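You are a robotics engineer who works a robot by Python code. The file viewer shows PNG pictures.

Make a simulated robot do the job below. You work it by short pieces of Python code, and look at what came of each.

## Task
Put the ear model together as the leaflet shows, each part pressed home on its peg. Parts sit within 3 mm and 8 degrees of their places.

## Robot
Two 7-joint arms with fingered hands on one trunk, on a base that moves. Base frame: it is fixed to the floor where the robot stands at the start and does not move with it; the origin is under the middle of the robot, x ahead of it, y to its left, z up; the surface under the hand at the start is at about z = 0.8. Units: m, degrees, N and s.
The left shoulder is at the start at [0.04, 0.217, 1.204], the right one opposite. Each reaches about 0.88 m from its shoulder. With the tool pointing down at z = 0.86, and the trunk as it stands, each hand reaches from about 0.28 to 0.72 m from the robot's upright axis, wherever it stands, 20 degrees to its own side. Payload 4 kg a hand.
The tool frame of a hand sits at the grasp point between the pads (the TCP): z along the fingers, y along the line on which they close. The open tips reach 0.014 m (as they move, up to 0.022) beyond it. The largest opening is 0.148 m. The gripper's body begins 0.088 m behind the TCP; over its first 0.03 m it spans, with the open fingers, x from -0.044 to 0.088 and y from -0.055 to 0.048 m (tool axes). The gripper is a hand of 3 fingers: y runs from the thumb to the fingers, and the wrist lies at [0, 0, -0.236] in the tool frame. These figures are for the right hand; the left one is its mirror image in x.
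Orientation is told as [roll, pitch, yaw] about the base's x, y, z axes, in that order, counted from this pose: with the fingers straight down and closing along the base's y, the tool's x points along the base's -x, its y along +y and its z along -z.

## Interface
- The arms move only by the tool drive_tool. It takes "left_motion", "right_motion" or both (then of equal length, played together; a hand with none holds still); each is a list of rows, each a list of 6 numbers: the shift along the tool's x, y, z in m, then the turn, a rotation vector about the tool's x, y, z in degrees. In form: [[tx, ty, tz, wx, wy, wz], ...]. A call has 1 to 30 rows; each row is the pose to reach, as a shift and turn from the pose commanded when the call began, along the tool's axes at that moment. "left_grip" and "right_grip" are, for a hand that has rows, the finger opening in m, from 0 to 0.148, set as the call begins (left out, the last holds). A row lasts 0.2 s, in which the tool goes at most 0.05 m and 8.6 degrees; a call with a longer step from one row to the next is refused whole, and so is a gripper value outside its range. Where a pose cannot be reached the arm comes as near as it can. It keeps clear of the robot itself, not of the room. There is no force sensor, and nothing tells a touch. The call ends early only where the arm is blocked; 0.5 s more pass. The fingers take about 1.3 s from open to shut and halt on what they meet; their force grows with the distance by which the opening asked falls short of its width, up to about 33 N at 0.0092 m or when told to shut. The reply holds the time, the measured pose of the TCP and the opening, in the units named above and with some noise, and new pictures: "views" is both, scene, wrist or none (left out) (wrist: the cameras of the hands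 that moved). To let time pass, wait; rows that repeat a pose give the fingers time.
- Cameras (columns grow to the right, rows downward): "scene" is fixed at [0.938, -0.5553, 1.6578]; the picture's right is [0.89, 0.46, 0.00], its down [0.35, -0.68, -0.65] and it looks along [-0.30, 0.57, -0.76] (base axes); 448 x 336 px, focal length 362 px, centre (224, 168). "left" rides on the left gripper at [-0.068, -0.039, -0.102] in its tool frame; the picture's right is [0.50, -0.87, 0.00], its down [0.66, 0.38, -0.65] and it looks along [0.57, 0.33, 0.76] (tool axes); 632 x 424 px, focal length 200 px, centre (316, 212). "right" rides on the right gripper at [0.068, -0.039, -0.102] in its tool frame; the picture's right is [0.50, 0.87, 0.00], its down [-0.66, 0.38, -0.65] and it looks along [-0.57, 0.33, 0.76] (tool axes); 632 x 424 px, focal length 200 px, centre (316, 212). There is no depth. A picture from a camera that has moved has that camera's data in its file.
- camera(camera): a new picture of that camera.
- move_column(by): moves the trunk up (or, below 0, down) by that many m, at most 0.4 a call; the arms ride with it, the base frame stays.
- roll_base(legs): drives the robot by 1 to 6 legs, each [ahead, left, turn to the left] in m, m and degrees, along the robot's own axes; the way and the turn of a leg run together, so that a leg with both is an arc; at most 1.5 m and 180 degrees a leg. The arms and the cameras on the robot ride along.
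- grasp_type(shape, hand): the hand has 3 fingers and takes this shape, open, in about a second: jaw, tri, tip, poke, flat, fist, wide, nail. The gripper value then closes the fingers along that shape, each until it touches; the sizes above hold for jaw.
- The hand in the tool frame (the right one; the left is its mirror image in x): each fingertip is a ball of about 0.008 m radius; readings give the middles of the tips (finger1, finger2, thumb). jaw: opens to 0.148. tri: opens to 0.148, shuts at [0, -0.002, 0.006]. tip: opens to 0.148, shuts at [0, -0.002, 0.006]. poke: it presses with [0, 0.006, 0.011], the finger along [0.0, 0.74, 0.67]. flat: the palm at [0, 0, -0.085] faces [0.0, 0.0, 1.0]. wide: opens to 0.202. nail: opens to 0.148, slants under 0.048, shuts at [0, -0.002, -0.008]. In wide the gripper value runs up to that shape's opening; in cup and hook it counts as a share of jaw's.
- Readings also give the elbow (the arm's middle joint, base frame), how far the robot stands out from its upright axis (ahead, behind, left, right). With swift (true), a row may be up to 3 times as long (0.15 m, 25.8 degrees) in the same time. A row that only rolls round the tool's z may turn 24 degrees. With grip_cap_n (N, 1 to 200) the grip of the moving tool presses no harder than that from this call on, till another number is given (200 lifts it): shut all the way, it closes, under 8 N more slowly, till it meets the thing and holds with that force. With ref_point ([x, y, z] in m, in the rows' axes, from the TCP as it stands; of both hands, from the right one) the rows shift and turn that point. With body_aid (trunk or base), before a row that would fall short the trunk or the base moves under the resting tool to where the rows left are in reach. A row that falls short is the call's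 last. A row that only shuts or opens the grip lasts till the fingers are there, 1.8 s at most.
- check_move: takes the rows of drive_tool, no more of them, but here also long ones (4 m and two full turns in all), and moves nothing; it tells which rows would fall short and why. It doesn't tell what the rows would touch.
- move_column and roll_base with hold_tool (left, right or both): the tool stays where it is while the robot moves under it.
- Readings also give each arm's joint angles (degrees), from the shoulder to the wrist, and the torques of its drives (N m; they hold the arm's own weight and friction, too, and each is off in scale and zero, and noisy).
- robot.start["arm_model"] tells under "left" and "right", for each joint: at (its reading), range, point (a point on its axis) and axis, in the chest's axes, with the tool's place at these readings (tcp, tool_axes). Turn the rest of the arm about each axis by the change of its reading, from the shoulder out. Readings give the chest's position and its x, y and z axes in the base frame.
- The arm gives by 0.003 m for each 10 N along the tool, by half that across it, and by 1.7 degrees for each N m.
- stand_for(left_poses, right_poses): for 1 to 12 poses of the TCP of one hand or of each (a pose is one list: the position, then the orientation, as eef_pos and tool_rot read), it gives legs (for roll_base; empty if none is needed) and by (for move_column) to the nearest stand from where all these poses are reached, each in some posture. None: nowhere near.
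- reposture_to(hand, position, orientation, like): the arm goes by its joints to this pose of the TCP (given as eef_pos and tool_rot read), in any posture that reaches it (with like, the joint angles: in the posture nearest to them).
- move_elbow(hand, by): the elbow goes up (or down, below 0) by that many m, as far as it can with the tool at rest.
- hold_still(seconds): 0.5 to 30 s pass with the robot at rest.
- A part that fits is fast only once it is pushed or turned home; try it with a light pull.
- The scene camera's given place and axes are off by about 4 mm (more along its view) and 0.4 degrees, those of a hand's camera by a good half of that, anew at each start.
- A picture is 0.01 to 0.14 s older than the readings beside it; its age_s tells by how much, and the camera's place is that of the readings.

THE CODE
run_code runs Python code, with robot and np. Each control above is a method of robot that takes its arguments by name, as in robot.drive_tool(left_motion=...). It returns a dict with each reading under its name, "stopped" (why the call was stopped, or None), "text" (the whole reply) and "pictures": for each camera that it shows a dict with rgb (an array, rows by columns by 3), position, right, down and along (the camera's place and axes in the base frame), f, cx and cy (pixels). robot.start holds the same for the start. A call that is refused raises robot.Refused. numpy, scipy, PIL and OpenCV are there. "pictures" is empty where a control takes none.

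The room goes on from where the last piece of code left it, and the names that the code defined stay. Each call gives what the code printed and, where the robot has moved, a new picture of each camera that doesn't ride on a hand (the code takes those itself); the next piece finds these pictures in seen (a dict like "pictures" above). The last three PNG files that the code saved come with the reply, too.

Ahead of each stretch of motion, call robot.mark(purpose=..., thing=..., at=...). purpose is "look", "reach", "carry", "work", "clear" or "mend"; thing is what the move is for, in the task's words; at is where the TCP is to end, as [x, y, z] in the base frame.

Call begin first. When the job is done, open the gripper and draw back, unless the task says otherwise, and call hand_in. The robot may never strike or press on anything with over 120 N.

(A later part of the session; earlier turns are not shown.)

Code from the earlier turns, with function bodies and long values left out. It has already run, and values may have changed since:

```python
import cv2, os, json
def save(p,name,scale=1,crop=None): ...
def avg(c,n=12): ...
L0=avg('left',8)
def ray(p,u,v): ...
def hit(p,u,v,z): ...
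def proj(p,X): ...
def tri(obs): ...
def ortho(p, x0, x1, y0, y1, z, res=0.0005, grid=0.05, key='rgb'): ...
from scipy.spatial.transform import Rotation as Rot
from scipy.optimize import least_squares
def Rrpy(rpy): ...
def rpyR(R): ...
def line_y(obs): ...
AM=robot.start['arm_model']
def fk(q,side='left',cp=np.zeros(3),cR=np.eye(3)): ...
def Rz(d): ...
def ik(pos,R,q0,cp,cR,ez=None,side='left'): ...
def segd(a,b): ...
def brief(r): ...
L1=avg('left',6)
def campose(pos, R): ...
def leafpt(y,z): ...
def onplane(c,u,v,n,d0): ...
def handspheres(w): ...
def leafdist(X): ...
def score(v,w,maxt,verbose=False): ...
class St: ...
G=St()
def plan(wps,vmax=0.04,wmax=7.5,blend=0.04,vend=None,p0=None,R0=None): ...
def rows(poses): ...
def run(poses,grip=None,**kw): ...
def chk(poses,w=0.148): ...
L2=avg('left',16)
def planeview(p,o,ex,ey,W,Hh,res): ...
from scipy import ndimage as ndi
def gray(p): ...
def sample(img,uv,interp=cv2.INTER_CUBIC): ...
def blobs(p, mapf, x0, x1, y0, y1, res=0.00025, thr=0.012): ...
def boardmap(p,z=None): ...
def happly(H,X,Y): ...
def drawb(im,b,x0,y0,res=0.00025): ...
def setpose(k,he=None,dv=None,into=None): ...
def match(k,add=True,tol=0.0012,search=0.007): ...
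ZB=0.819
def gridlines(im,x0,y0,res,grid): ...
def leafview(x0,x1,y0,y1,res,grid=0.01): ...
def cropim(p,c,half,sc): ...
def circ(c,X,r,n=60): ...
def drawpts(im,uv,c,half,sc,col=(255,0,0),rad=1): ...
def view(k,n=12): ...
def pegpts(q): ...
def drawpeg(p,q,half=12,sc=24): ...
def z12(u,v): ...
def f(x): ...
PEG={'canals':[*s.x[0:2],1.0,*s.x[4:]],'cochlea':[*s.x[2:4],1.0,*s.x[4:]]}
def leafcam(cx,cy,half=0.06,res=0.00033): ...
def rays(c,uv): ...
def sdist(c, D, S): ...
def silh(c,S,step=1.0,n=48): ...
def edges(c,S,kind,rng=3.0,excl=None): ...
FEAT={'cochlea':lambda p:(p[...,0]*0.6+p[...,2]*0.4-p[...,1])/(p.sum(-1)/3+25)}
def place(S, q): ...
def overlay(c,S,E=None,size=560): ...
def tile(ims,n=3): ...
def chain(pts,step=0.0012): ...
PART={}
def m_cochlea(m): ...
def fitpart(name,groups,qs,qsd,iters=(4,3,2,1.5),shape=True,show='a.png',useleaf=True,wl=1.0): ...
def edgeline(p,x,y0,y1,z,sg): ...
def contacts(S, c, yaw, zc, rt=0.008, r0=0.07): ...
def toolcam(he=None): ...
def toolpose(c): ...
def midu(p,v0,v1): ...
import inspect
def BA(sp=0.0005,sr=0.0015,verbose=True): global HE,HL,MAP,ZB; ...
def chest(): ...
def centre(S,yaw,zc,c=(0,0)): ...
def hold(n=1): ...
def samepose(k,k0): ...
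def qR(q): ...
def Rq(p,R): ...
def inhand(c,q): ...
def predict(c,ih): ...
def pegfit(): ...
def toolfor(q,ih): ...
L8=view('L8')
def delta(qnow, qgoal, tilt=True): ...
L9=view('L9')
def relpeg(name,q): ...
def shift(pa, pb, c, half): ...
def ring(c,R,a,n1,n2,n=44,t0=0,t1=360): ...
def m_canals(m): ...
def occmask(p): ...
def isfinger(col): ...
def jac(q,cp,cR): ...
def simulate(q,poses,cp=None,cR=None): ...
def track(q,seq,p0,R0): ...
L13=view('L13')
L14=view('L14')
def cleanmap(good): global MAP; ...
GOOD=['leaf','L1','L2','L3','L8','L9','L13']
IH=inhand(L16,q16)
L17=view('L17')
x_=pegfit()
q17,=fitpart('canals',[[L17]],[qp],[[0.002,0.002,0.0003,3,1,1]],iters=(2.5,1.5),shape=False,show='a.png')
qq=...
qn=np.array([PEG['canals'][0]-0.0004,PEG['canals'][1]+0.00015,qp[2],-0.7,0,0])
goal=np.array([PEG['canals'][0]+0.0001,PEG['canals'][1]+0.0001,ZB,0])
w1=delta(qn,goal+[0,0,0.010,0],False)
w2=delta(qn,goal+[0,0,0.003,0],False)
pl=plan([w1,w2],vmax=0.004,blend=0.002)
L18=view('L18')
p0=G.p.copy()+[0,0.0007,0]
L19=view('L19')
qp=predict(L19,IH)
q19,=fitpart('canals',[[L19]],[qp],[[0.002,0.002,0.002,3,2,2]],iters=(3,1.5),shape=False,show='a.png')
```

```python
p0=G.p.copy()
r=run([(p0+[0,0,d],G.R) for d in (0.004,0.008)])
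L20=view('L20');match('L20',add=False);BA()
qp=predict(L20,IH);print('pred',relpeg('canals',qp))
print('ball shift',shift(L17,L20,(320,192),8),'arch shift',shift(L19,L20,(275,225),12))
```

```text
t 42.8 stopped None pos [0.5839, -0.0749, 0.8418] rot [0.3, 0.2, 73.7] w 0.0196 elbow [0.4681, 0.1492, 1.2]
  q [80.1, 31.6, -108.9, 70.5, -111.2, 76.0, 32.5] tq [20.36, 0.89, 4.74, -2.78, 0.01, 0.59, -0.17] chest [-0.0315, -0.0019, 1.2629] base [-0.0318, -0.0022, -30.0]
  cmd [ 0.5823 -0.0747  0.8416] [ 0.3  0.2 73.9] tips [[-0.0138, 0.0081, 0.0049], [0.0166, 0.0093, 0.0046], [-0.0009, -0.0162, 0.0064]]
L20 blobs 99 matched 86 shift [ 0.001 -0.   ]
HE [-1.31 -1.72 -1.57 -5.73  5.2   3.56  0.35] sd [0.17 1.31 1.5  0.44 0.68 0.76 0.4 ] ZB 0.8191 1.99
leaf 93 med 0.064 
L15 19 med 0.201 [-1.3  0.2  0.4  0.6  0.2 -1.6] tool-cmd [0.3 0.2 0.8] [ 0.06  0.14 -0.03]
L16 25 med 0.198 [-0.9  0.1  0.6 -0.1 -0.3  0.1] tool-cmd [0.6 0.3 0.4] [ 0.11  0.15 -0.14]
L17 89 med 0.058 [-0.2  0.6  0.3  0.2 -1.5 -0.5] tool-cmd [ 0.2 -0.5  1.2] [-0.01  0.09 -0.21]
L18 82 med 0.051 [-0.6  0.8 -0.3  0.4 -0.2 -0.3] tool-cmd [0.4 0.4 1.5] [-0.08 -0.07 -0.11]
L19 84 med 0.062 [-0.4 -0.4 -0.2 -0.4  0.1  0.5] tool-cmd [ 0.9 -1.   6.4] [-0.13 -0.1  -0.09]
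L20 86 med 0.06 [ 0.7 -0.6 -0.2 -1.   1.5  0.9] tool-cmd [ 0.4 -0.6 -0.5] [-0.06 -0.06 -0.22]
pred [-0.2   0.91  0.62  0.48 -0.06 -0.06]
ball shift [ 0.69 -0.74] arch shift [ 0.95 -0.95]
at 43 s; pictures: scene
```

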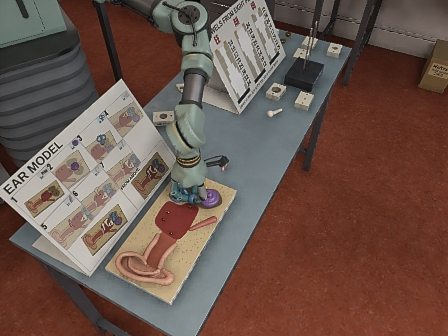

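```python
PD=list(pegfit()[4:])
def pegedges(c,q,rng=1.5):
    V=pegpts(q);uv=proj(c,V);hull=cv2.convexHull(np.float32(uv),returnPoints=False)[:,0];cen=uv.mean(0);out=[]
    for i,j in zip(hull,np.roll(hull,-1)):
        a,b=uv[i],uv[j];L=np.linalg.norm(b-a)
        if L<1.8: continue
        n=np.array([b[1]-a[1],a[0]-b[0]])/L;n*=np.sign(n@((a+b)/2-cen))
        for s in np.arange(0.9,L-0.89,0.8):
            p=a+(b-a)*s/L;t=np.arange(-rng-1,rng+1.01,0.1);pr=sample(c['f32'],p+t[:,None]*n)
            bg=pr[-1];d=np.linalg.norm(ndi.gaussian_filter1d(pr,2,axis=0,order=1),axis=1)*np.exp(-0.5*(t/rng)**2)
            out.append((i,j,p+t[d.argmax()]*n))
    return out
def fitpeg(name,cams,init=None,show=None):
    q=[*(PEG[name][:2] if init is None else init),1.0,*PD]
    for rng in (2,1.5,1.0):
        data=[(c,pegedges(c,q,rng)) for c in cams]
        def f(x):
            e=[]
            for c,E in data:
                uv=proj(c,pegpts([x[0]/1000,x[1]/1000,*q[2:]]))
                for i,j,p in E:
                    t=uv[j]-uv[i];e.append((t[0]*(p-uv[i])[1]-t[1]*(p-uv[i])[0])/np.linalg.norm(t))
            return np.array(e)
        s=least_squares(f,np.array(q[:2])*1000,loss='soft_l1',f_scale=0.3);q[:2]=s.x/1000
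    if show: save(tile([drawpeg(c,q,14,16) for c in cams],len(cams)),show)
    PEG[name]=q;print(name,np.round(q[:2],5),round(float(np.median(np.abs(s.fun))),2))
fitpeg('canals',[L2,L13]);fitpeg('cochlea',[L2])
fitpeg('stapes',[L8,L9,L13],[0.5895,-0.101],'a.png');fitpeg('incus',[L8,L13,L17],[0.5445,-0.144]);fitpeg('malleus',[L8,L13,L17],[0.547,-0.1697],'b.png')
ZT=ZB-0.02
save(np.hstack([leafview(0.555,0.625,-0.15,-0.08,0.00014)]+[ortho(c,0.235,0.305,0.325,0.395,ZT+0.006,0.00014,0.01,'f32') for c in (L0,L1)]),'c.png')
```

```text
canals [ 0.58141 -0.07611] 0.11
cochlea [ 0.62327 -0.0501 ] 0.13
stapes [ 0.58976 -0.10216] 0.26
incus [ 0.54472 -0.14407] 0.2
malleus [ 0.54734 -0.16942] 0.29
Traceback (most recent call last):
  File "code55", line 31, in <module>
    save(np.hstack([leafview(0.555,0.625,-0.15,-0.08,0.00014)]+[ortho(c,0.235,0.305,0.325,0.395,ZT+0.006,0.00014,0.01,'f32') for c in (L0,L1)]),'c.png')
         ~~~~~~~~~^^^^^^^^^^^^^^^^^^^^^^^^^^^^^^^^^^^^^^^^^^^^^^^^^^^^^^^^^^^^^^^^^^^^^^^^^^^^^^^^^^^^^^^^^^^^^^^^^^^^^^^^^^^^^^^^^^^^^^^^^^^^^
ValueError: all the input array dimensions except for the concatenation axis must match exactly, but along dimension 0, the array at index 0 has size 500 and the array at index 1 has size 501
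at 43 s; pictures: a.png, b.png
```

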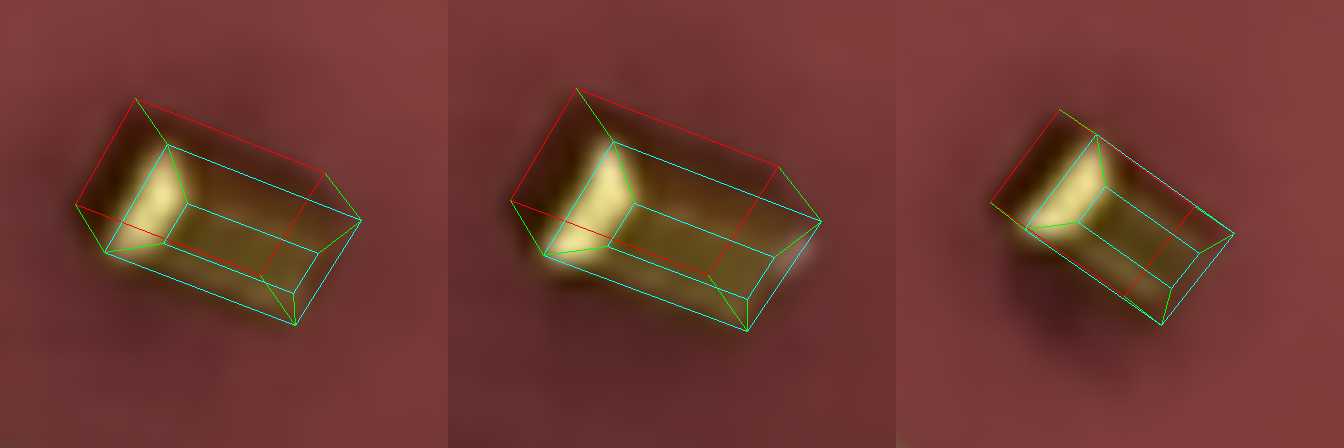

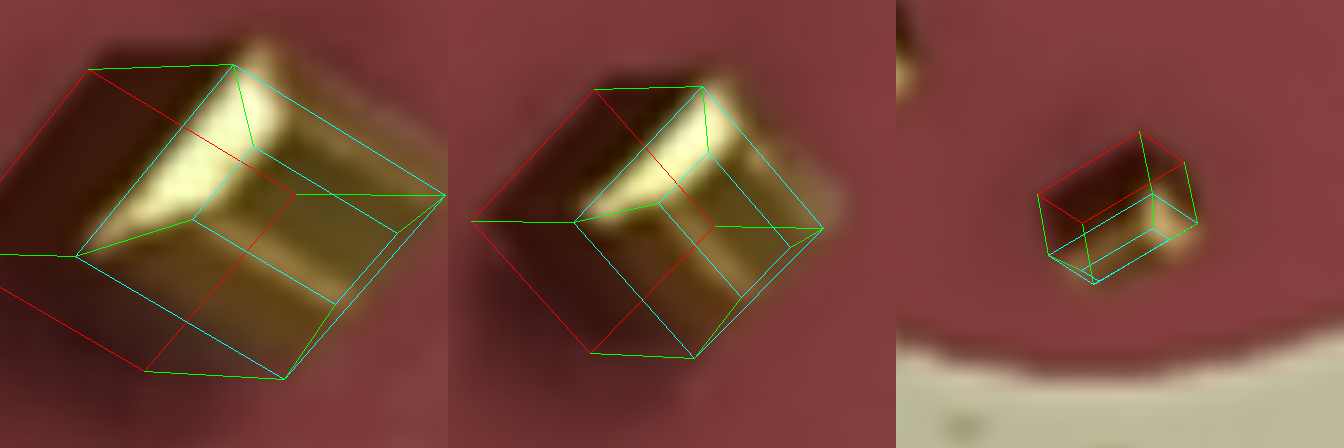

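```python
save(np.hstack([leafview(0.555,0.625,-0.15,-0.08,0.00014)[:500]]+[ortho(c,0.235,0.305,0.325,0.395,ZT+0.006,0.00014,0.01,'f32')[:500] for c in (L0,L1)]),'c.png')
Xs=np.array([0.27,0.36,0.806])
save(np.hstack([cropim(c,proj(c,Xs),18,14) for c in (L0,L1,L14)]),'a.png')
save(np.hstack([cropim(L0,(618,122),16,16),cropim(L1,(364,298//2),32,8),cropim(L13,(610,268),32,8)]),'b.png')
```

```text
at 43 s; pictures: c.png, a.png, b.png
```

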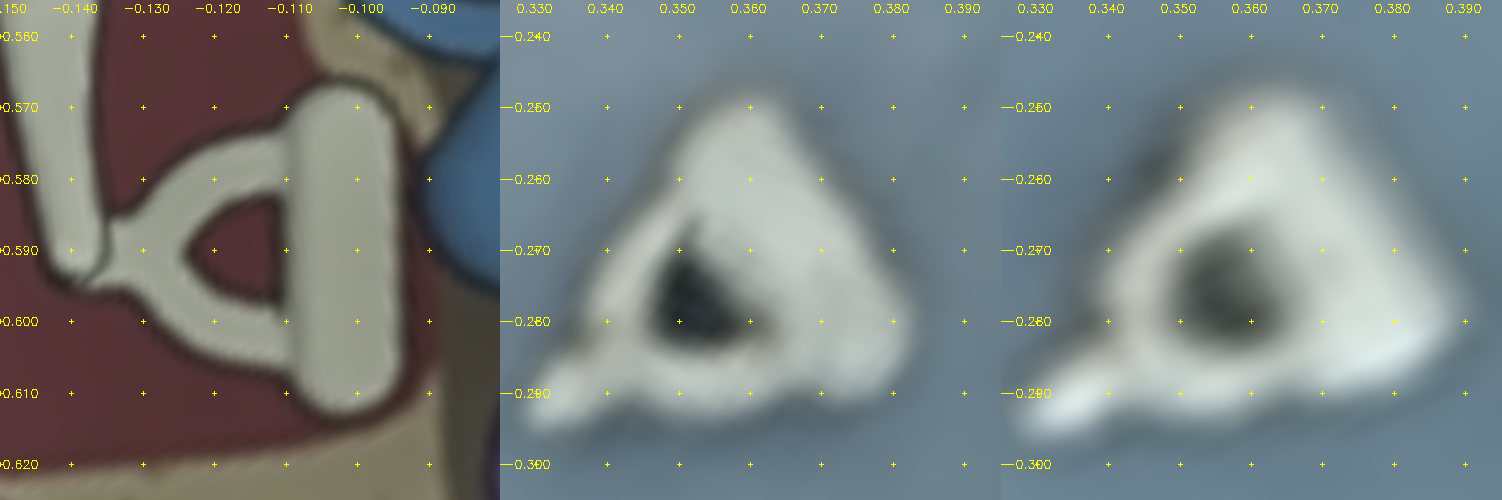

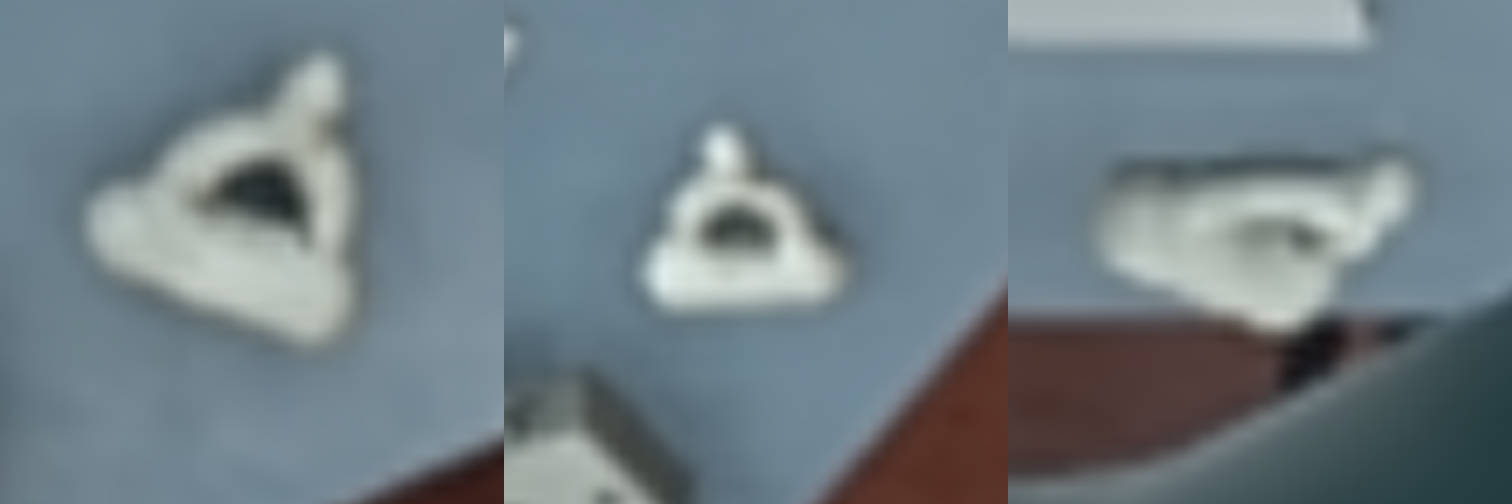

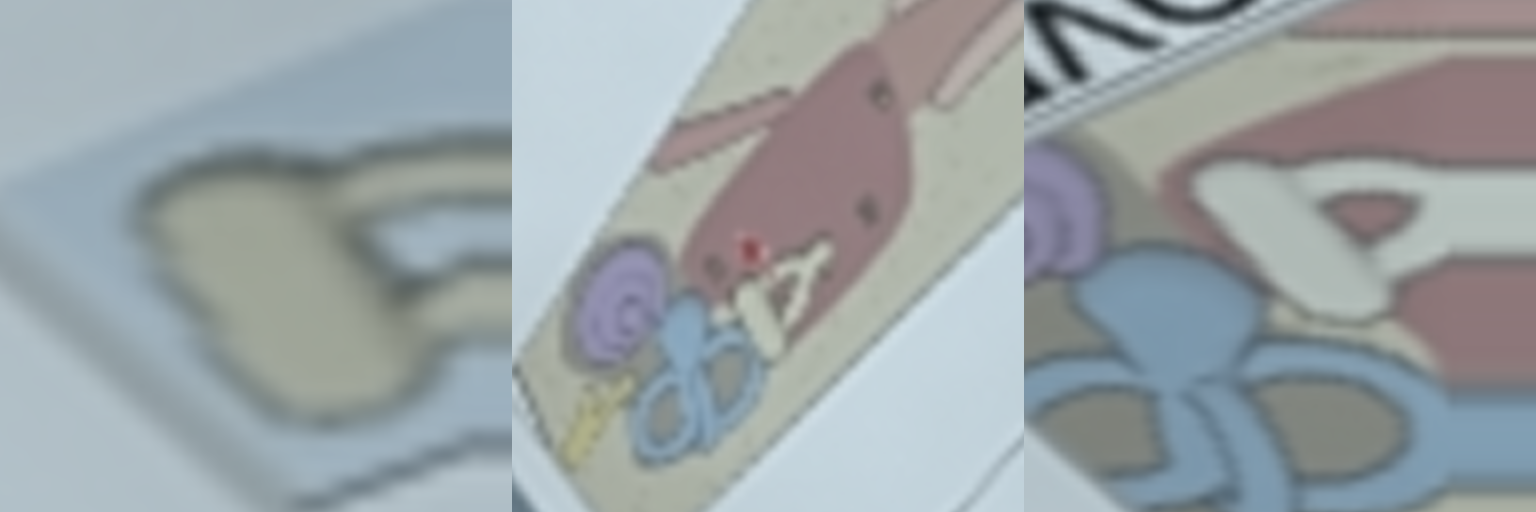

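```python
def m_stapes(m):
    cx,cy,ang,L,fr,z1,z2,a,w0,w1,y1,w2,y2,yj,za,zj,yh,zh,hr=m
    foot=np.vstack([chain([[-L,0,z,fr],[L,0,z,fr]],[20]) for z in (z1,(z1+z2)/2,z2)])
    arcs=[chain([[s*w0,-4,za,a],[s*w1,y1,za,a],[s*w2,y2,(za+zj)/2,a],[0,yj,zj,a]],[9,8,8]) for s in (-1,1)]
    S=np.vstack([foot,*arcs,chain([[0,yj,zj,a],[0,yh,zh,hr]],[8])])
    S[:,:3]=S[:,:3]@Rz(ang).T+[cx,cy,0];return S/1000
FEAT['bone']=lambda p:(p[...,0]*0.6+p[...,1]*0.4)
PART['stapes']=dict(fn=m_stapes,m=np.array([0,0,1,15.5,8.5,4,8,4.5,12.5,11,-14,7,-21,-27.5,5,5,-36,4.5,5.]),sd=np.array([1,1,1,1.5,1,2,3,0.6,1.5,1.5,1,1.5,1,2,3,3,2,2,1.]),kind='bone')
Pt=PART['stapes'];Pt['m0']=Pt['m'].copy();Pt['leaf']=leafcam(*PEG['stapes'][:2],0.05)
Pt['excl']=lambda E,c=Pt['leaf']:(E[:,0]-c['cx'])*0.33<-31.5
qs_,=fitpart('stapes',[[L0,L1,L14]],[[0.269,0.366,ZT,33]],[[0.01,0.01,0.0002,20]],iters=(2.5,2,1.5))
```

```text
m [0.0, -0.1, 1.3, 14.8, 7.6, 7.2, 7.2, 3.8, 12.9, 11.5, -14.8, 8.4, -20.9, -28.1, 6.3, 6.3, -34.9, 5.3, 4.4] dl -0.18
res [(163, 0.16), (74, 0.55), (54, 0.79), (54, 0.52)]
pose [0.2707 0.3656 0.7991] [30.7] sd [0.31 0.27 0.2  0.76]
z range [-0.0004  0.0148]
at 43 s; pictures: a.png
```

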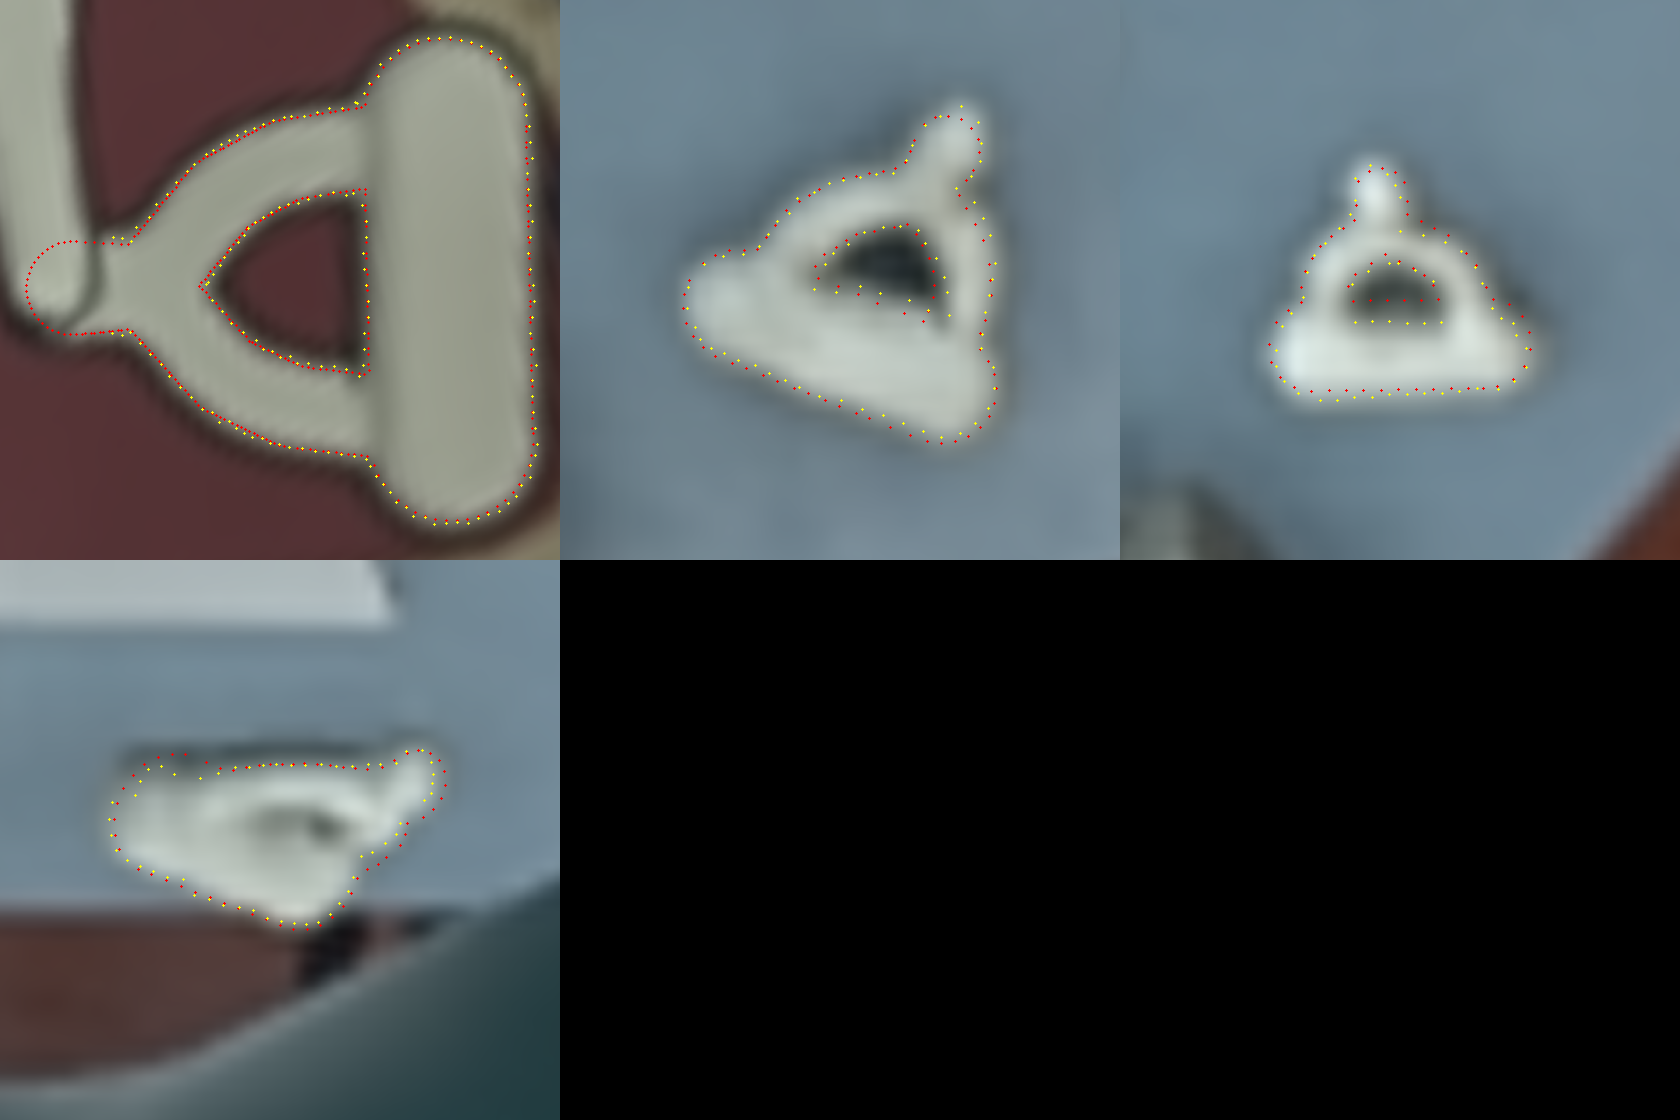

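```python
def fbone(p):
    s=p.sum(-1)/3+25
    return np.minimum((p[...,0]-p[...,2])/s+0.02,(p[...,1]-p[...,0])/s+0.04)
FEAT['bone']=fbone
src=inspect.getsource if False else None
def setprior(name,dl=0.96): PART[name]['dl']=dl
def fitpart(name,groups,qs,qsd,iters=(4,3,2,1.5),shape=True,show='a.png',useleaf=True,wl=1.0,dil=0.25,quiet=False,kind=None):
    Pt=PART[name];m=Pt['m'].copy();dl=Pt.get('dl',0.9);qs=[np.array(q,float) for q in qs];q0=[q.copy() for q in qs]
    sc=lambda q:np.array([1000.]*3+[1.]*(len(q)-3))
    nm=len(m)+1 if shape else 0;ncam=sum(map(len,groups));dv=np.zeros(ncam)
    for rng in iters:
        S=Pt['fn'](m);data=[];ci=0
        if shape and useleaf:
            S2=S.copy();S2[:,3]-=dl/1000;E=edges(Pt['leaf'],S2,Pt['kind'],rng,Pt.get('excl'));data.append((-1,Pt['leaf'],E,rays(Pt['leaf'],E),0.0003*np.sqrt(2)/wl,0,0))
        for gi,g in enumerate(groups):
            for c in g:
                Sw=place(S,qs[gi]);E=edges(c,Sw,kind or Pt['kind'],rng);px=((Sw[:,:3].mean(0)-c['position'])@c['along'])/c['f']
                if len(E): data.append((gi,c,E,rays(c,E),0.25*np.sqrt(3)*px,ci,px))
                ci+=1
        def unpack(x):
            mm,d_=(x[:nm-1],x[nm-1]) if shape else (m,dl);o=nm;Q=[]
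            for q in qs: Q.append(x[o:o+len(q)]/sc(q));o+=len(q)
            return mm,d_,Q,x[o:]
        def f(x,det=False):
            mm,d_,Q,dv=unpack(x);S=Pt['fn'](mm);e=[];info=[]
            for gi,c,E,D,sg,ci,px in data:
                d=sdist(c,D,S).min(1)+d_/1000 if gi<0 else sdist(c,D,place(S,Q[gi])).min(1)-dv[ci]*px
                info.append((len(d),round(float(np.median(np.abs(d)))*1000,2)));d=d/sg;e.append(d/(1+d*d)**0.3)
            if det: return info
            if shape: e+=[(mm-Pt['m0'])/Pt['sd'],[(d_-0.9)/0.1]]
            for q,qq,sd in zip(Q,q0,qsd): e.append((q-qq)/np.array(sd))
            e.append(dv/dil)
            return np.concatenate(e)
        x0=np.concatenate(([m,[dl]] if shape else [])+[q*sc(q) for q in qs]+[dv])
        def jf(x):
            f0=f(x);return np.stack([(f(x+np.eye(len(x))[j]*1e-3)-f0)/1e-3 for j in range(len(x))],1)
        s=least_squares(f,x0,jac=jf,method='lm',max_nfev=25);m,dl,qs,dv=unpack(s.x)
    sd=np.sqrt(np.diag(np.linalg.pinv(s.jac.T@s.jac)))
    if shape: Pt['m']=np.array(m);Pt['dl']=dl
    S=Pt['fn'](m)
    if not quiet:
        if shape: print('m',np.round(m,1).tolist(),'dl',round(dl,2),'z range',np.round([(S[:,2]-S[:,3]).min(),(S[:,2]+S[:,3]).max()],4))
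        print('res',f(s.x,True),'dil',np.round(dv,2));o=nm
        for q in qs: print('pose',np.round(q[:3],4),np.round(q[3:],1),'sd',np.round(sd[o:o+len(q)],2));o+=len(q)
    if show: save(tile([overlay(d[1],S if d[0]<0 else place(S,qs[d[0]]),d[2]) for d in data],min(3,len(data))),show)
    return qs
qs_,=fitpart('stapes',[[L0,L1,L14]],[qs_],[[0.01,0.01,0.0002,20]],iters=(2,1.5),dil=0.4)
def placed(name): return place(PART[name]['fn'](PART[name]['m']),[*PEG[name][:2],0,0])
def pegsph(name): return np.array([[PEG[name][0]+dx,PEG[name][1],0.004,0.003] for dx in (-0.002,0.002)])
def griplist(name,obst,h,yaws,c0,rt=0.007,openby=0.004):
    S=PART[name]['fn'](PART[name]['m']);O=obst.copy();O[:,:2]-=PEG[name][:2]
    for yaw in yaws:
        c=np.array(c0,float);dirs=np.array([[np.cos(np.radians(a)),np.sin(np.radians(a))] for a in (yaw-90,yaw+30,yaw+150)]);okk=True
        for _ in range(12):
            k=contacts(S,c,yaw,h,rt);rr=np.array([a[0] for a in k])/1000
            if rr.max()>0.069: okk=False;break
            c=c+((rr-rr.mean())@dirs)*0.4
        if not okk or np.ptp(rr)>0.002: continue
        T=c+dirs*rr[:,None];cl=[]
        for d,t in zip(dirs,T):
            X=np.array([[*(t+d*(o+s*0.35)),h+s] for o in (-0.002,0,openby) for s in (0,0.008,0.016)])
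            cl.append(round((np.linalg.norm(X[:,None]-O[None,:,:3],axis=2)-O[None,:,3]-0.0085).min()*1000,1))
        Tc=c+dirs*(rr[:,None]-rt);bary=np.linalg.solve(np.vstack([Tc.T,np.ones(3)]),[0,0,1])
        print(yaw,'c',np.round(c*1000,1),'r',round(rr.mean()*1000,1),'side',[a[2] for a in k],'up',[a[4] for a in k],'clear',[float(x) for x in cl],'peg',np.round(bary,2))
obst=np.vstack([placed('cochlea'),placed('canals'),pegsph('incus'),pegsph('malleus')])
for h in (0.0095,0.013):
    print(h);griplist('stapes',obst,h,range(-60,61,6),[0,-0.012])
```

```text
m [0.0, -0.1, 1.3, 14.8, 8.7, 6.8, 7.1, 4.8, 12.9, 11.6, -14.5, 8.6, -20.9, -27.8, 5.2, 5.1, -34.5, 4.4, 5.7] dl 0.88 z range [-0.0019  0.0157]
res [(163, 0.14), (73, 0.54), (45, 0.64), (55, 0.5)] dil [ 0.12  0.2  -0.32]
pose [0.2698 0.3657 0.7992] [31.1] sd [0.29 0.28 0.2  0.72]
0.0095
-60 c [ 0.3 -8.8] r 24.0 side [-3, 4, -1] up [22, 21, 9] clear [16.1, 30.8, -11.6] peg [0.17 0.15 0.68]
-54 c [ 0.  -8.8] r 24.1 side [-10, 2, -2] up [22, 21, 9] clear [15.4, 29.5, -13.8] peg [0.13 0.19 0.67]
-48 c [-0.4 -8.6] r 24.3 side [-13, 9, -8] up [22, 21, 9] clear [15.0, 28.0, -15.3] peg [0.1  0.24 0.66]
-42 c [-1.  -8.3] r 24.6 side [-18, 5, -19] up [22, 21, 9] clear [15.0, 26.2, -15.3] peg [0.07 0.31 0.62]
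-36 c [-0.3 -8.5] r 25.8 side [-7, -41, -22] up [22, 9, 9] clear [15.9, 24.3, -14.3] peg [0.08 0.31 0.61]
-30 c [ 0.9 -8.3] r 26.9 side [-8, -33, -27] up [22, 9, 9] clear [18.3, 21.1, -13.0] peg [0.11 0.3  0.59]
-24 c [ 0.8 -8.3] r 28.6 side [-67, -26, -32] up [23, 9, 9] clear [19.7, 17.7, -10.5] peg [0.11 0.33 0.56]
-18 c [-0.4 -9.5] r 31.0 side [-50, -24, -18] up [24, 9, 9] clear [20.8, 15.1, -6.1] peg [0.08 0.4  0.52]
-12 c [ -0.8 -10.7] r 32.6 side [-34, -21, -7] up [24, 9, 9] clear [23.9, 12.4, -6.1] peg [0.06 0.44 0.5 ]
-6 c [ -0.5 -11.8] r 33.6 side [-18, -18, 3] up [24, 9, 9] clear [28.1, 9.5, -7.0] peg [0.04 0.46 0.5 ]
0 c [  0.1 -12.2] r 34.0 side [-3, -13, 10] up [24, 9, 9] clear [32.1, 6.2, -6.9] peg [0.03 0.48 0.49]
6 c [  0.8 -12. ] r 33.8 side [12, -6, 16] up [24, 9, 9] clear [36.1, 2.8, -6.0] peg [0.03 0.49 0.47]
12 c [  1.3 -11.2] r 33.1 side [27, 2, 20] up [24, 9, 9] clear [39.6, -0.4, -4.6] peg [0.05 0.5  0.45]
18 c [ 1.2 -9.9] r 31.8 side [43, 13, 23] up [24, 9, 9] clear [42.3, -2.9, -2.8] peg [0.07 0.51 0.42]
24 c [ 0.3 -8.7] r 29.8 side [59, 25, 25] up [23, 9, 9] clear [40.5, -2.9, -0.7] peg [0.1  0.53 0.37]
30 c [-0.8 -8.1] r 27.4 side [10, 32, 30] up [22, 9, 9] clear [36.9, -1.0, 2.2] peg [0.12 0.58 0.31]
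36 c [ 0.2 -8.4] r 26.2 side [1, 28, 38] up [22, 9, 9] clear [35.8, -0.8, 6.1] peg [0.1  0.6  0.31]
42 c [ 1.4 -8.3] r 25.0 side [14, 17, 46] up [22, 9, 9] clear [34.6, -2.7, 9.9] peg [0.07 0.61 0.32]
48 c [ 1.1 -8.5] r 24.4 side [16, 11, -12] up [22, 9, 21] clear [33.1, -5.9, 12.8] peg [0.09 0.64 0.27]
54 c [ 0.6 -8.7] r 24.2 side [12, 6, -5] up [22, 9, 21] clear [32.0, -9.0, 15.6] peg [0.12 0.67 0.22]
60 c [ 0.3 -8.8] r 24.0 side [4, -1, -3] up [21, 9, 22] clear [30.8, -11.6, 16.1] peg [0.15 0.68 0.17]
0.013
-60 c [ 0.2 -7.9] r 22.3 side [-2, 4, -1] up [41, 41, 22] clear [18.6, 28.8, -10.0] peg [0.17 0.15 0.68]
-54 c [-0.  -7.9] r 22.3 side [-11, 7, -3] up [42, 42, 22] clear [18.5, 27.5, -11.7] peg [0.13 0.19 0.68]
-48 c [-0.6 -7.7] r 22.4 side [-16, 9, -9] up [42, 42, 22] clear [18.1, 25.9, -12.8] peg [0.09 0.25 0.66]
-42 c [-0.7 -7.7] r 23.0 side [-18, -49, -16] up [42, 22, 22] clear [18.0, 24.9, -13.0] peg [0.08 0.3  0.63]
-36 c [ 0.3 -8.1] r 24.3 side [-6, -42, -21] up [42, 22, 22] clear [18.7, 24.3, -12.5] peg [0.09 0.29 0.62]
-30 c [ 1.5 -7.9] r 25.4 side [-8, -34, -26] up [42, 22, 22] clear [20.9, 21.2, -11.7] peg [0.11 0.28 0.61]
-24 c [ 2.  -7.4] r 26.6 side [-11, -26, -35] up [42, 22, 22] clear [23.0, 17.7, -10.1] peg [0.13 0.29 0.58]
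-18 c [ 0.6 -8.3] r 29.2 side [-63, -22, -25] up [42, 22, 22] clear [23.1, 15.0, -6.4] peg [0.1  0.37 0.53]
-12 c [-0.3 -9.6] r 31.1 side [-42, -19, -12] up [43, 22, 22] clear [25.1, 12.4, -2.4] peg [0.07 0.42 0.51]
-6 c [ -0.3 -10.8] r 32.2 side [-23, -16, -1] up [42, 22, 22] clear [28.8, 9.8, -3.3] peg [0.05 0.46 0.49]
0 c [  0.1 -11.2] r 32.7 side [-4, -10, 7] up [42, 22, 22] clear [32.6, 6.8, -3.4] peg [0.04 0.48 0.48]
6 c [  0.7 -11.1] r 32.5 side [15, -3, 14] up [42, 22, 22] clear [36.3, 3.7, -2.9] peg [0.04 0.49 0.47]
12 c [  0.9 -10.2] r 31.7 side [33, 6, 18] up [42, 22, 22] clear [39.5, 0.9, -1.9] peg [0.06 0.5  0.44]
18 c [ 0.4 -8.9] r 30.1 side [53, 19, 21] up [42, 22, 22] clear [41.5, -0.9, -0.5] peg [0.09 0.51 0.4 ]
24 c [-1.2 -7.7] r 27.7 side [75, 36, 23] up [42, 22, 22] clear [37.5, 0.3, 1.1] peg [0.12 0.56 0.32]
30 c [-1.4 -7.8] r 25.9 side [10, 31, 30] up [42, 22, 22] clear [35.1, 0.9, 3.9] peg [0.12 0.6  0.28]
36 c [-0.5 -8. ] r 24.7 side [8, 27, 39] up [42, 22, 22] clear [34.0, -0.9, 7.4] peg [0.1  0.62 0.28]
42 c [ 0.7 -7.9] r 23.6 side [16, 22, 46] up [42, 22, 22] clear [32.7, -2.7, 10.8] peg [0.08 0.63 0.29]
48 c [ 1.2 -7.6] r 22.5 side [19, 12, -13] up [42, 22, 41] clear [30.9, -5.0, 13.6] peg [0.08 0.64 0.28]
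54 c [ 0.5 -7.8] r 22.4 side [14, 6, -11] up [42, 22, 41] clear [29.8, -7.8, 16.0] peg [0.12 0.67 0.22]
60 c [ 0.2 -7.9] r 22.3 side [4, -1, -2] up [41, 22, 41] clear [28.8, -10.0, 18.6] peg [0.15 0.68 0.17]
at 43 s; pictures: a.png
```

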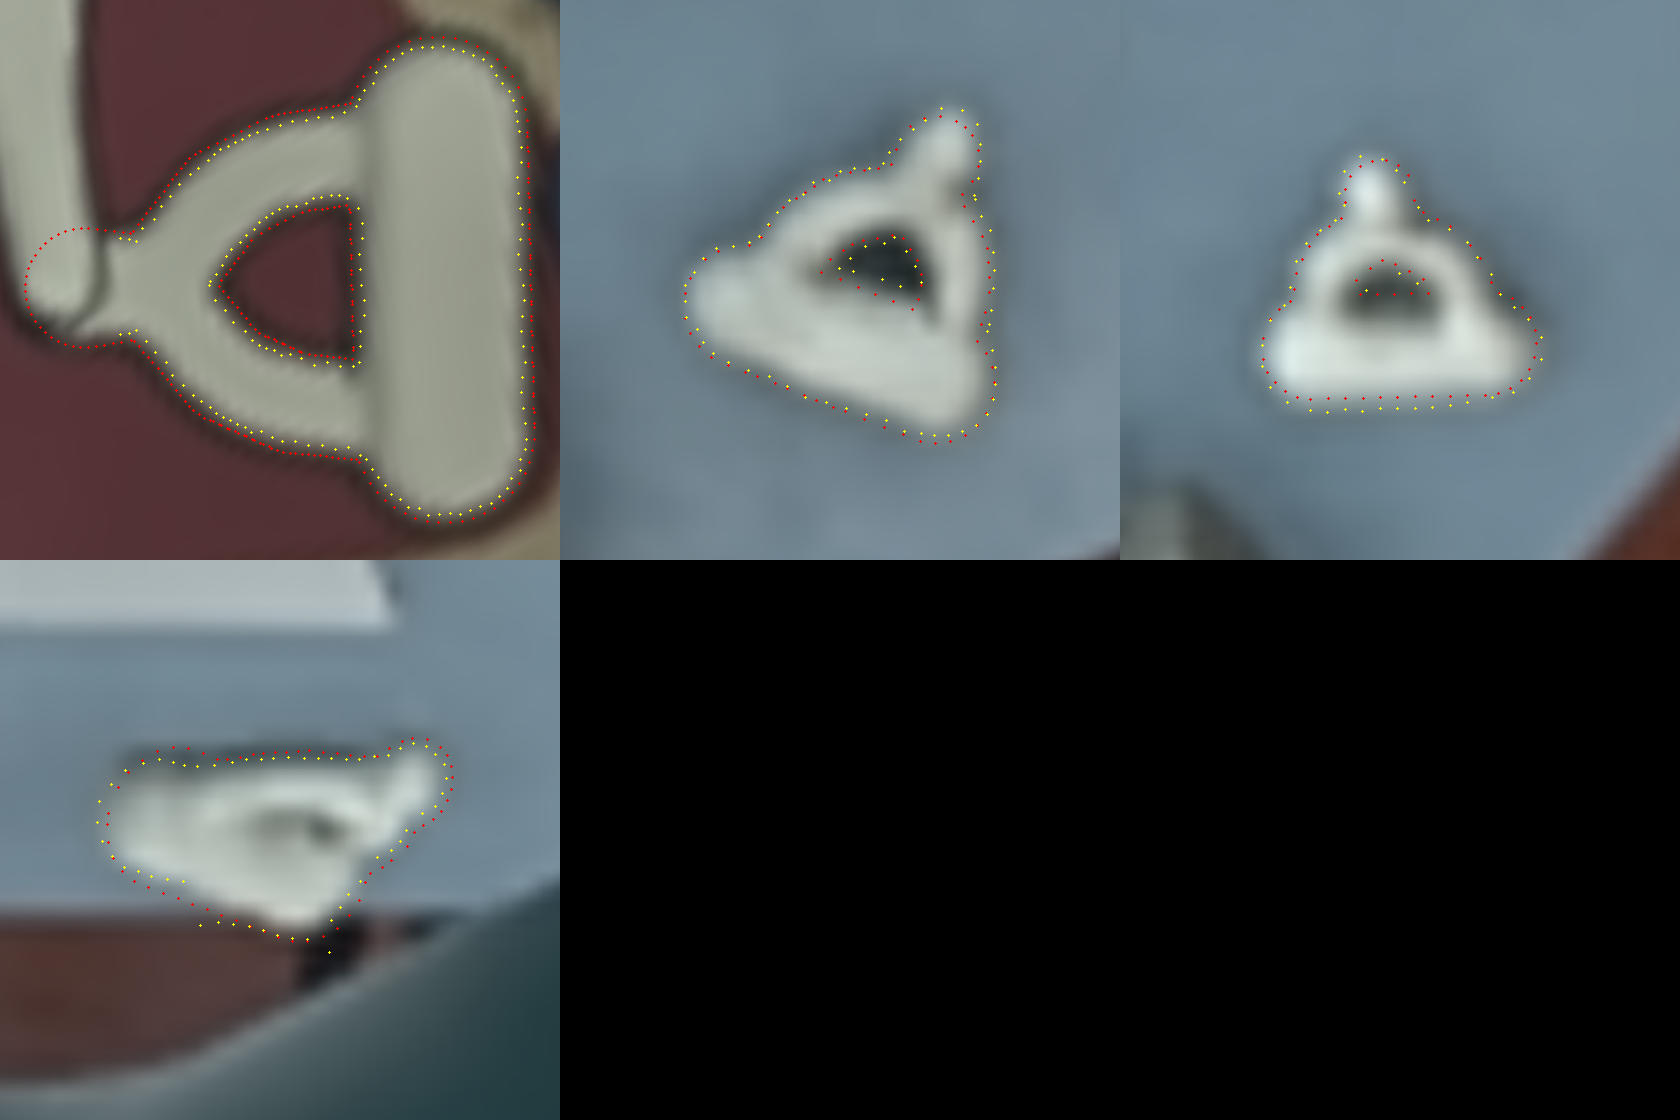

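```python
RG=np.array(AM['left']['range'],float)
def simulate(q,poses,cp=None,cR=None,log=False):
    if cp is None: cp,cR=chest()
    q=np.array(q,float);cl=[]
    for P_,R_ in poses:
        for _ in range(4):
            p,R,pts,J=jac(q,cp,cR);e=np.r_[P_-p,Rot.from_matrix(R_@R.T).as_rotvec()];dq=np.linalg.pinv(J)@e
            bad=((q+dq<RG[:,0]+1)|(q+dq>RG[:,1]-1))
            if bad.any(): J[:,bad]=0;dq=np.linalg.pinv(J,1e-3)@e
            q=q+dq
        p,R,pts=fk(q,'left',cp,cR);cl.append(min(segd(pts[1],pts[3]),segd(pts[3],pts[5]),segd(pts[5],p)))
        if log: print(np.round(P_,3),np.round(q),np.round(pts[3],2),round(cl[-1],3),round(np.linalg.norm(p-P_),4))
    return q,pts,min(cl)
p0=G.p.copy()
pl=plan([(p0+[0,0,0.055],G.R),([0.50,0.15,0.885],25),([0.335,0.215,0.862],-25),([0.275,0.31,0.858],-50),([0.274,0.358,0.852],-60)],vmax=0.045,blend=0.06)
chk(pl,0.05);simulate(G.r['left_joint angles'],pl,log=True);
```

```text
21 every row is in reach
left fingertips at the last pose, as now bent (base frame): [[0.288, 0.352, 0.848], [0.274, 0.378, 0.848], [0.261, 0.352, 0.847]]
min leaflet clearance 0.03698736380400841
[ 0.582 -0.075  0.856] [  81.   32. -109.   70. -111.   77.   32.] [0.47 0.15 1.21] 0.133 0.0
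[ 0.578 -0.062  0.894] [  86.   35. -110.   77. -111.   80.   30.] [0.47 0.18 1.23] 0.146 0.0
[ 0.565 -0.028  0.894] [  87.   41. -111.   85. -112.   79.   26.] [0.47 0.21 1.24] 0.136 0.0
[0.553 0.005 0.892] [  88.   46. -113.   92. -114.   77.   21.] [0.46 0.24 1.24] 0.125 0.0
[0.541 0.039 0.891] [  89.   51. -115.   97. -115.   76.   15.] [0.46 0.28 1.25] 0.114 0.0
[0.529 0.072 0.889] [  90.   56. -117.  102. -117.   75.    8.] [0.45 0.31 1.25] 0.106 0.0
[0.516 0.105 0.887] [  91.   61. -120.  107. -119.   74.    1.] [0.43 0.34 1.25] 0.109 0.0
[0.5   0.131 0.885] [  92.   66. -122.  111. -121.   73.   -6.] [0.42 0.36 1.26] 0.115 0.0
[0.481 0.151 0.882] [  93.   69. -124.  115. -123.   72.  -11.] [0.4  0.38 1.26] 0.121 0.0
[0.459 0.165 0.879] [  94.   73. -126.  120. -126.   72.  -16.] [0.39 0.4  1.26] 0.107 0.0
[0.436 0.175 0.876] [  94.   75. -129.  124. -130.   72.  -21.] [0.38 0.41 1.25] 0.096 0.0
[0.412 0.185 0.873] [  94.   77. -131.  128. -134.   72.  -25.] [0.37 0.42 1.25] 0.086 0.0
[0.388 0.194 0.869] [  94.   80. -133.  133. -139.   72.  -29.] [0.36 0.43 1.25] 0.08 0.0
[0.364 0.205 0.866] [  93.   82. -135.  136. -143.   73.  -34.] [0.35 0.44 1.25] 0.079 0.0
[0.342 0.22  0.864] [  93.   86. -138.  139. -147.   73.  -41.] [0.33 0.46 1.24] 0.082 0.0
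[0.322 0.24  0.861] [  92.   91. -140.  141. -151.   74.  -51.] [0.3  0.48 1.24] 0.091 0.0
[0.303 0.265 0.86 ] [  91.   98. -140.  142. -153.   74.  -64.] [0.26 0.5  1.24] 0.103 0.0
[0.286 0.293 0.859] [  88.  106. -138.  142. -153.   73.  -78.] [0.21 0.52 1.24] 0.112 0.0
[0.275 0.323 0.856] [  83.  112. -135.  140. -151.   68.  -91.] [0.18 0.53 1.26] 0.12 0.0
[0.274 0.349 0.853] [  80.  115. -132.  137. -147.   63. -101.] [0.16 0.53 1.27] 0.122 0.0
[0.274 0.358 0.852] [  78.  116. -132.  136. -146.   61. -104.] [0.16 0.53 1.27] 0.122 0.0
at 43 s; pictures: scene
```

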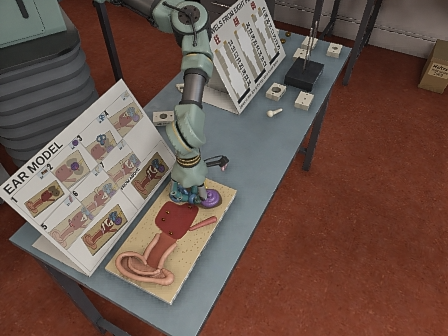

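```python
p0=G.p.copy()
robot.mark(purpose='clear',thing='semicircular canals',at=[0.578,-0.06,0.89])
r=run(hold(1)+plan([(p0+[0,0,0.035],G.R),([0.578,-0.06,0.893],68)],vmax=0.03,blend=0.015),grip=0.034)
L21=view('L21');save(L21,'l.png',2)
match('L21');GOOD.append('L21');BA();L21['occ']=occmask(L21)
fitpeg('canals',[L2,L13]);fitpeg('cochlea',[L2])
qq,=fitpart('canals',[[L21]],[[*PEG['canals'][:2],ZB,0]],[[0.003,0.003,0.0003,3]],iters=(2.5,1.5),shape=False,show='a.png');print('canals',relpeg('canals',qq))
qq,=fitpart('cochlea',[[L13,L17,L20,L21]],[[*PEG['cochlea'][:2],ZB,0]],[[0.003,0.003,0.003,2]],iters=(2,1.5),shape=False,show=None,dil=0.5);print('cochlea',relpeg('cochlea',qq))
```

```text
t 45.2 stopped None pos [0.5776, -0.0587, 0.8925] rot [-0.1, 0.1, 68.1] w 0.0338 elbow [0.4705, 0.1796, 1.236]
  q [86.6, 36.4, -110.0, 79.8, -111.6, 80.0, 28.8] tq [20.67, -0.74, 5.81, -2.14, 0.01, -0.15, -0.18] chest [-0.0315, -0.0019, 1.263] base [-0.0318, -0.0023, -30.0]
  cmd [ 0.578 -0.06   0.893] [ 0.  0. 68.] tips [[-0.0208, 0.0113, 0.0056], [0.0214, 0.0129, 0.0058], [0.0003, -0.0252, 0.0067]]
L21 blobs 98 matched 90 shift [-0.0005  0.001 ]
HE [-1.36 -1.73 -1.62 -5.79  5.11  3.77  0.36] sd [0.16 1.31 1.5  0.43 0.67 0.74 0.39] ZB 0.81912 1.99
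leaf 93 med 0.06 
L16 25 med 0.196 [-0.9  0.1  0.6 -0.  -0.3  0.1] tool-cmd [0.6 0.3 0.5] [ 0.1   0.15 -0.14]
L17 89 med 0.05 [-0.1  0.5  0.3  0.3 -1.6 -0.5] tool-cmd [ 0.3 -0.6  1.2] [-0.02  0.09 -0.21]
L18 82 med 0.051 [-0.5  0.7 -0.2  0.5 -0.2 -0.3] tool-cmd [0.5 0.3 1.6] [-0.08 -0.07 -0.11]
L19 84 med 0.061 [-0.3 -0.5 -0.2 -0.3  0.1  0.5] tool-cmd [ 1.  -1.1  6.5] [-0.14 -0.1  -0.09]
L20 86 med 0.061 [ 0.8 -0.7 -0.2 -0.9  1.5  0.9] tool-cmd [ 0.5 -0.7 -0.5] [-0.06 -0.06 -0.22]
L21 94 med 0.044 [-0.4  0.5 -0.2 -1.1  0.  -0.4] tool-cmd [-0.5  0.6 -0.1] [-0.16  0.08  0.07]
canals [ 0.58147 -0.07613] 0.12
cochlea [ 0.62334 -0.05009] 0.1
res [(195, 0.24)] dil [0.34]
pose [ 0.5828 -0.0767  0.8191] [-0.7] sd [0.13 0.16 0.23 0.19]
canals [ 1.3  -0.58 -0.05 -0.68]
res [(162, 0.13), (167, 0.09), (167, 0.13), (170, 0.15)] dil [0.48 0.13 0.01 0.31]
pose [ 0.6244 -0.0502  0.8202] [0.1] sd [0.02 0.03 0.09 0.16]
cochlea [ 1.1  -0.09  1.04  0.14]
at 45 s; pictures: scene, l.png, a.png
```

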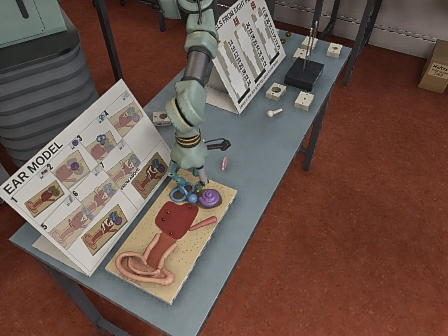

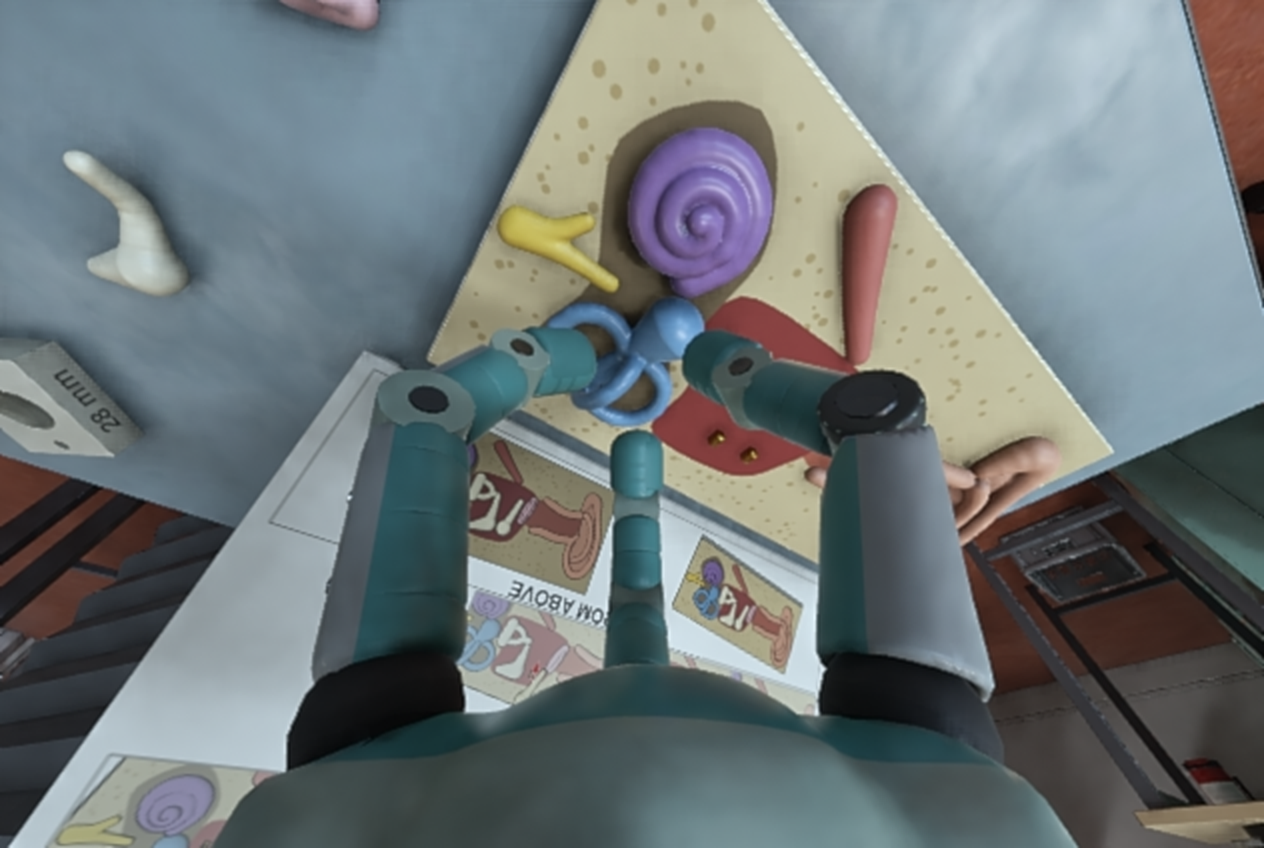

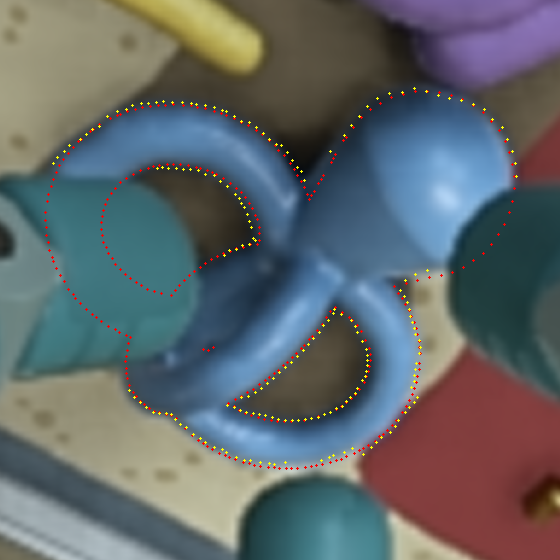

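```python
def chromashift(p,box):
    u0,v0,u1,v1=box;im=p['f32'][v0:v1,u0:u1];Y=im@np.float32([.299,.587,.114]);C=im[...,0]-Y
    best=None
    Ys=ndi.gaussian_filter(Y,1.2);Cs=ndi.gaussian_filter(C,1.0)
    gy,gx=np.gradient(Ys);lap=ndi.laplace(Ys)
    A=np.stack([np.ones_like(Y),Ys,gx,gy,lap],-1)[4:-4,4:-4].reshape(-1,5);c=np.linalg.lstsq(A,Cs[4:-4,4:-4].ravel(),rcond=None)[0]
    return np.round([-c[2]/c[1],-c[3]/c[1],c[4]/c[1]],2)
print(chromashift(L21,(365,140,400,165)),chromashift(L17,(350,245,400,268)),chromashift(L8,(345,60,385,140)),chromashift(L13,(372,50,410,110)),chromashift(L8,(500,90,570,150)))
raw=robot.camera(camera='left')['pictures']['left']['rgb']
Y=raw.astype(np.float32)@np.float32([.299,.587,.114]);Cb=raw[...,2]-Y
c=(slice(135,215),slice(275,365))
def up(a): return cv2.resize(np.clip(a,0,255).astype(np.uint8),None,fx=6,fy=6,interpolation=cv2.INTER_NEAREST)
save(np.hstack([up(raw[c]),up(np.dstack([Y[c]]*3)),up(np.dstack([Cb[c]*2+110]*3))]),'a.png')
```

```text
[0.06 0.1  0.3 ] [0.85 0.17 0.6 ] [ 0.35 -0.54  0.45] [ 0.25 -0.34  0.53] [1.19 0.1  1.5 ]
at 45 s; pictures: a.png
```

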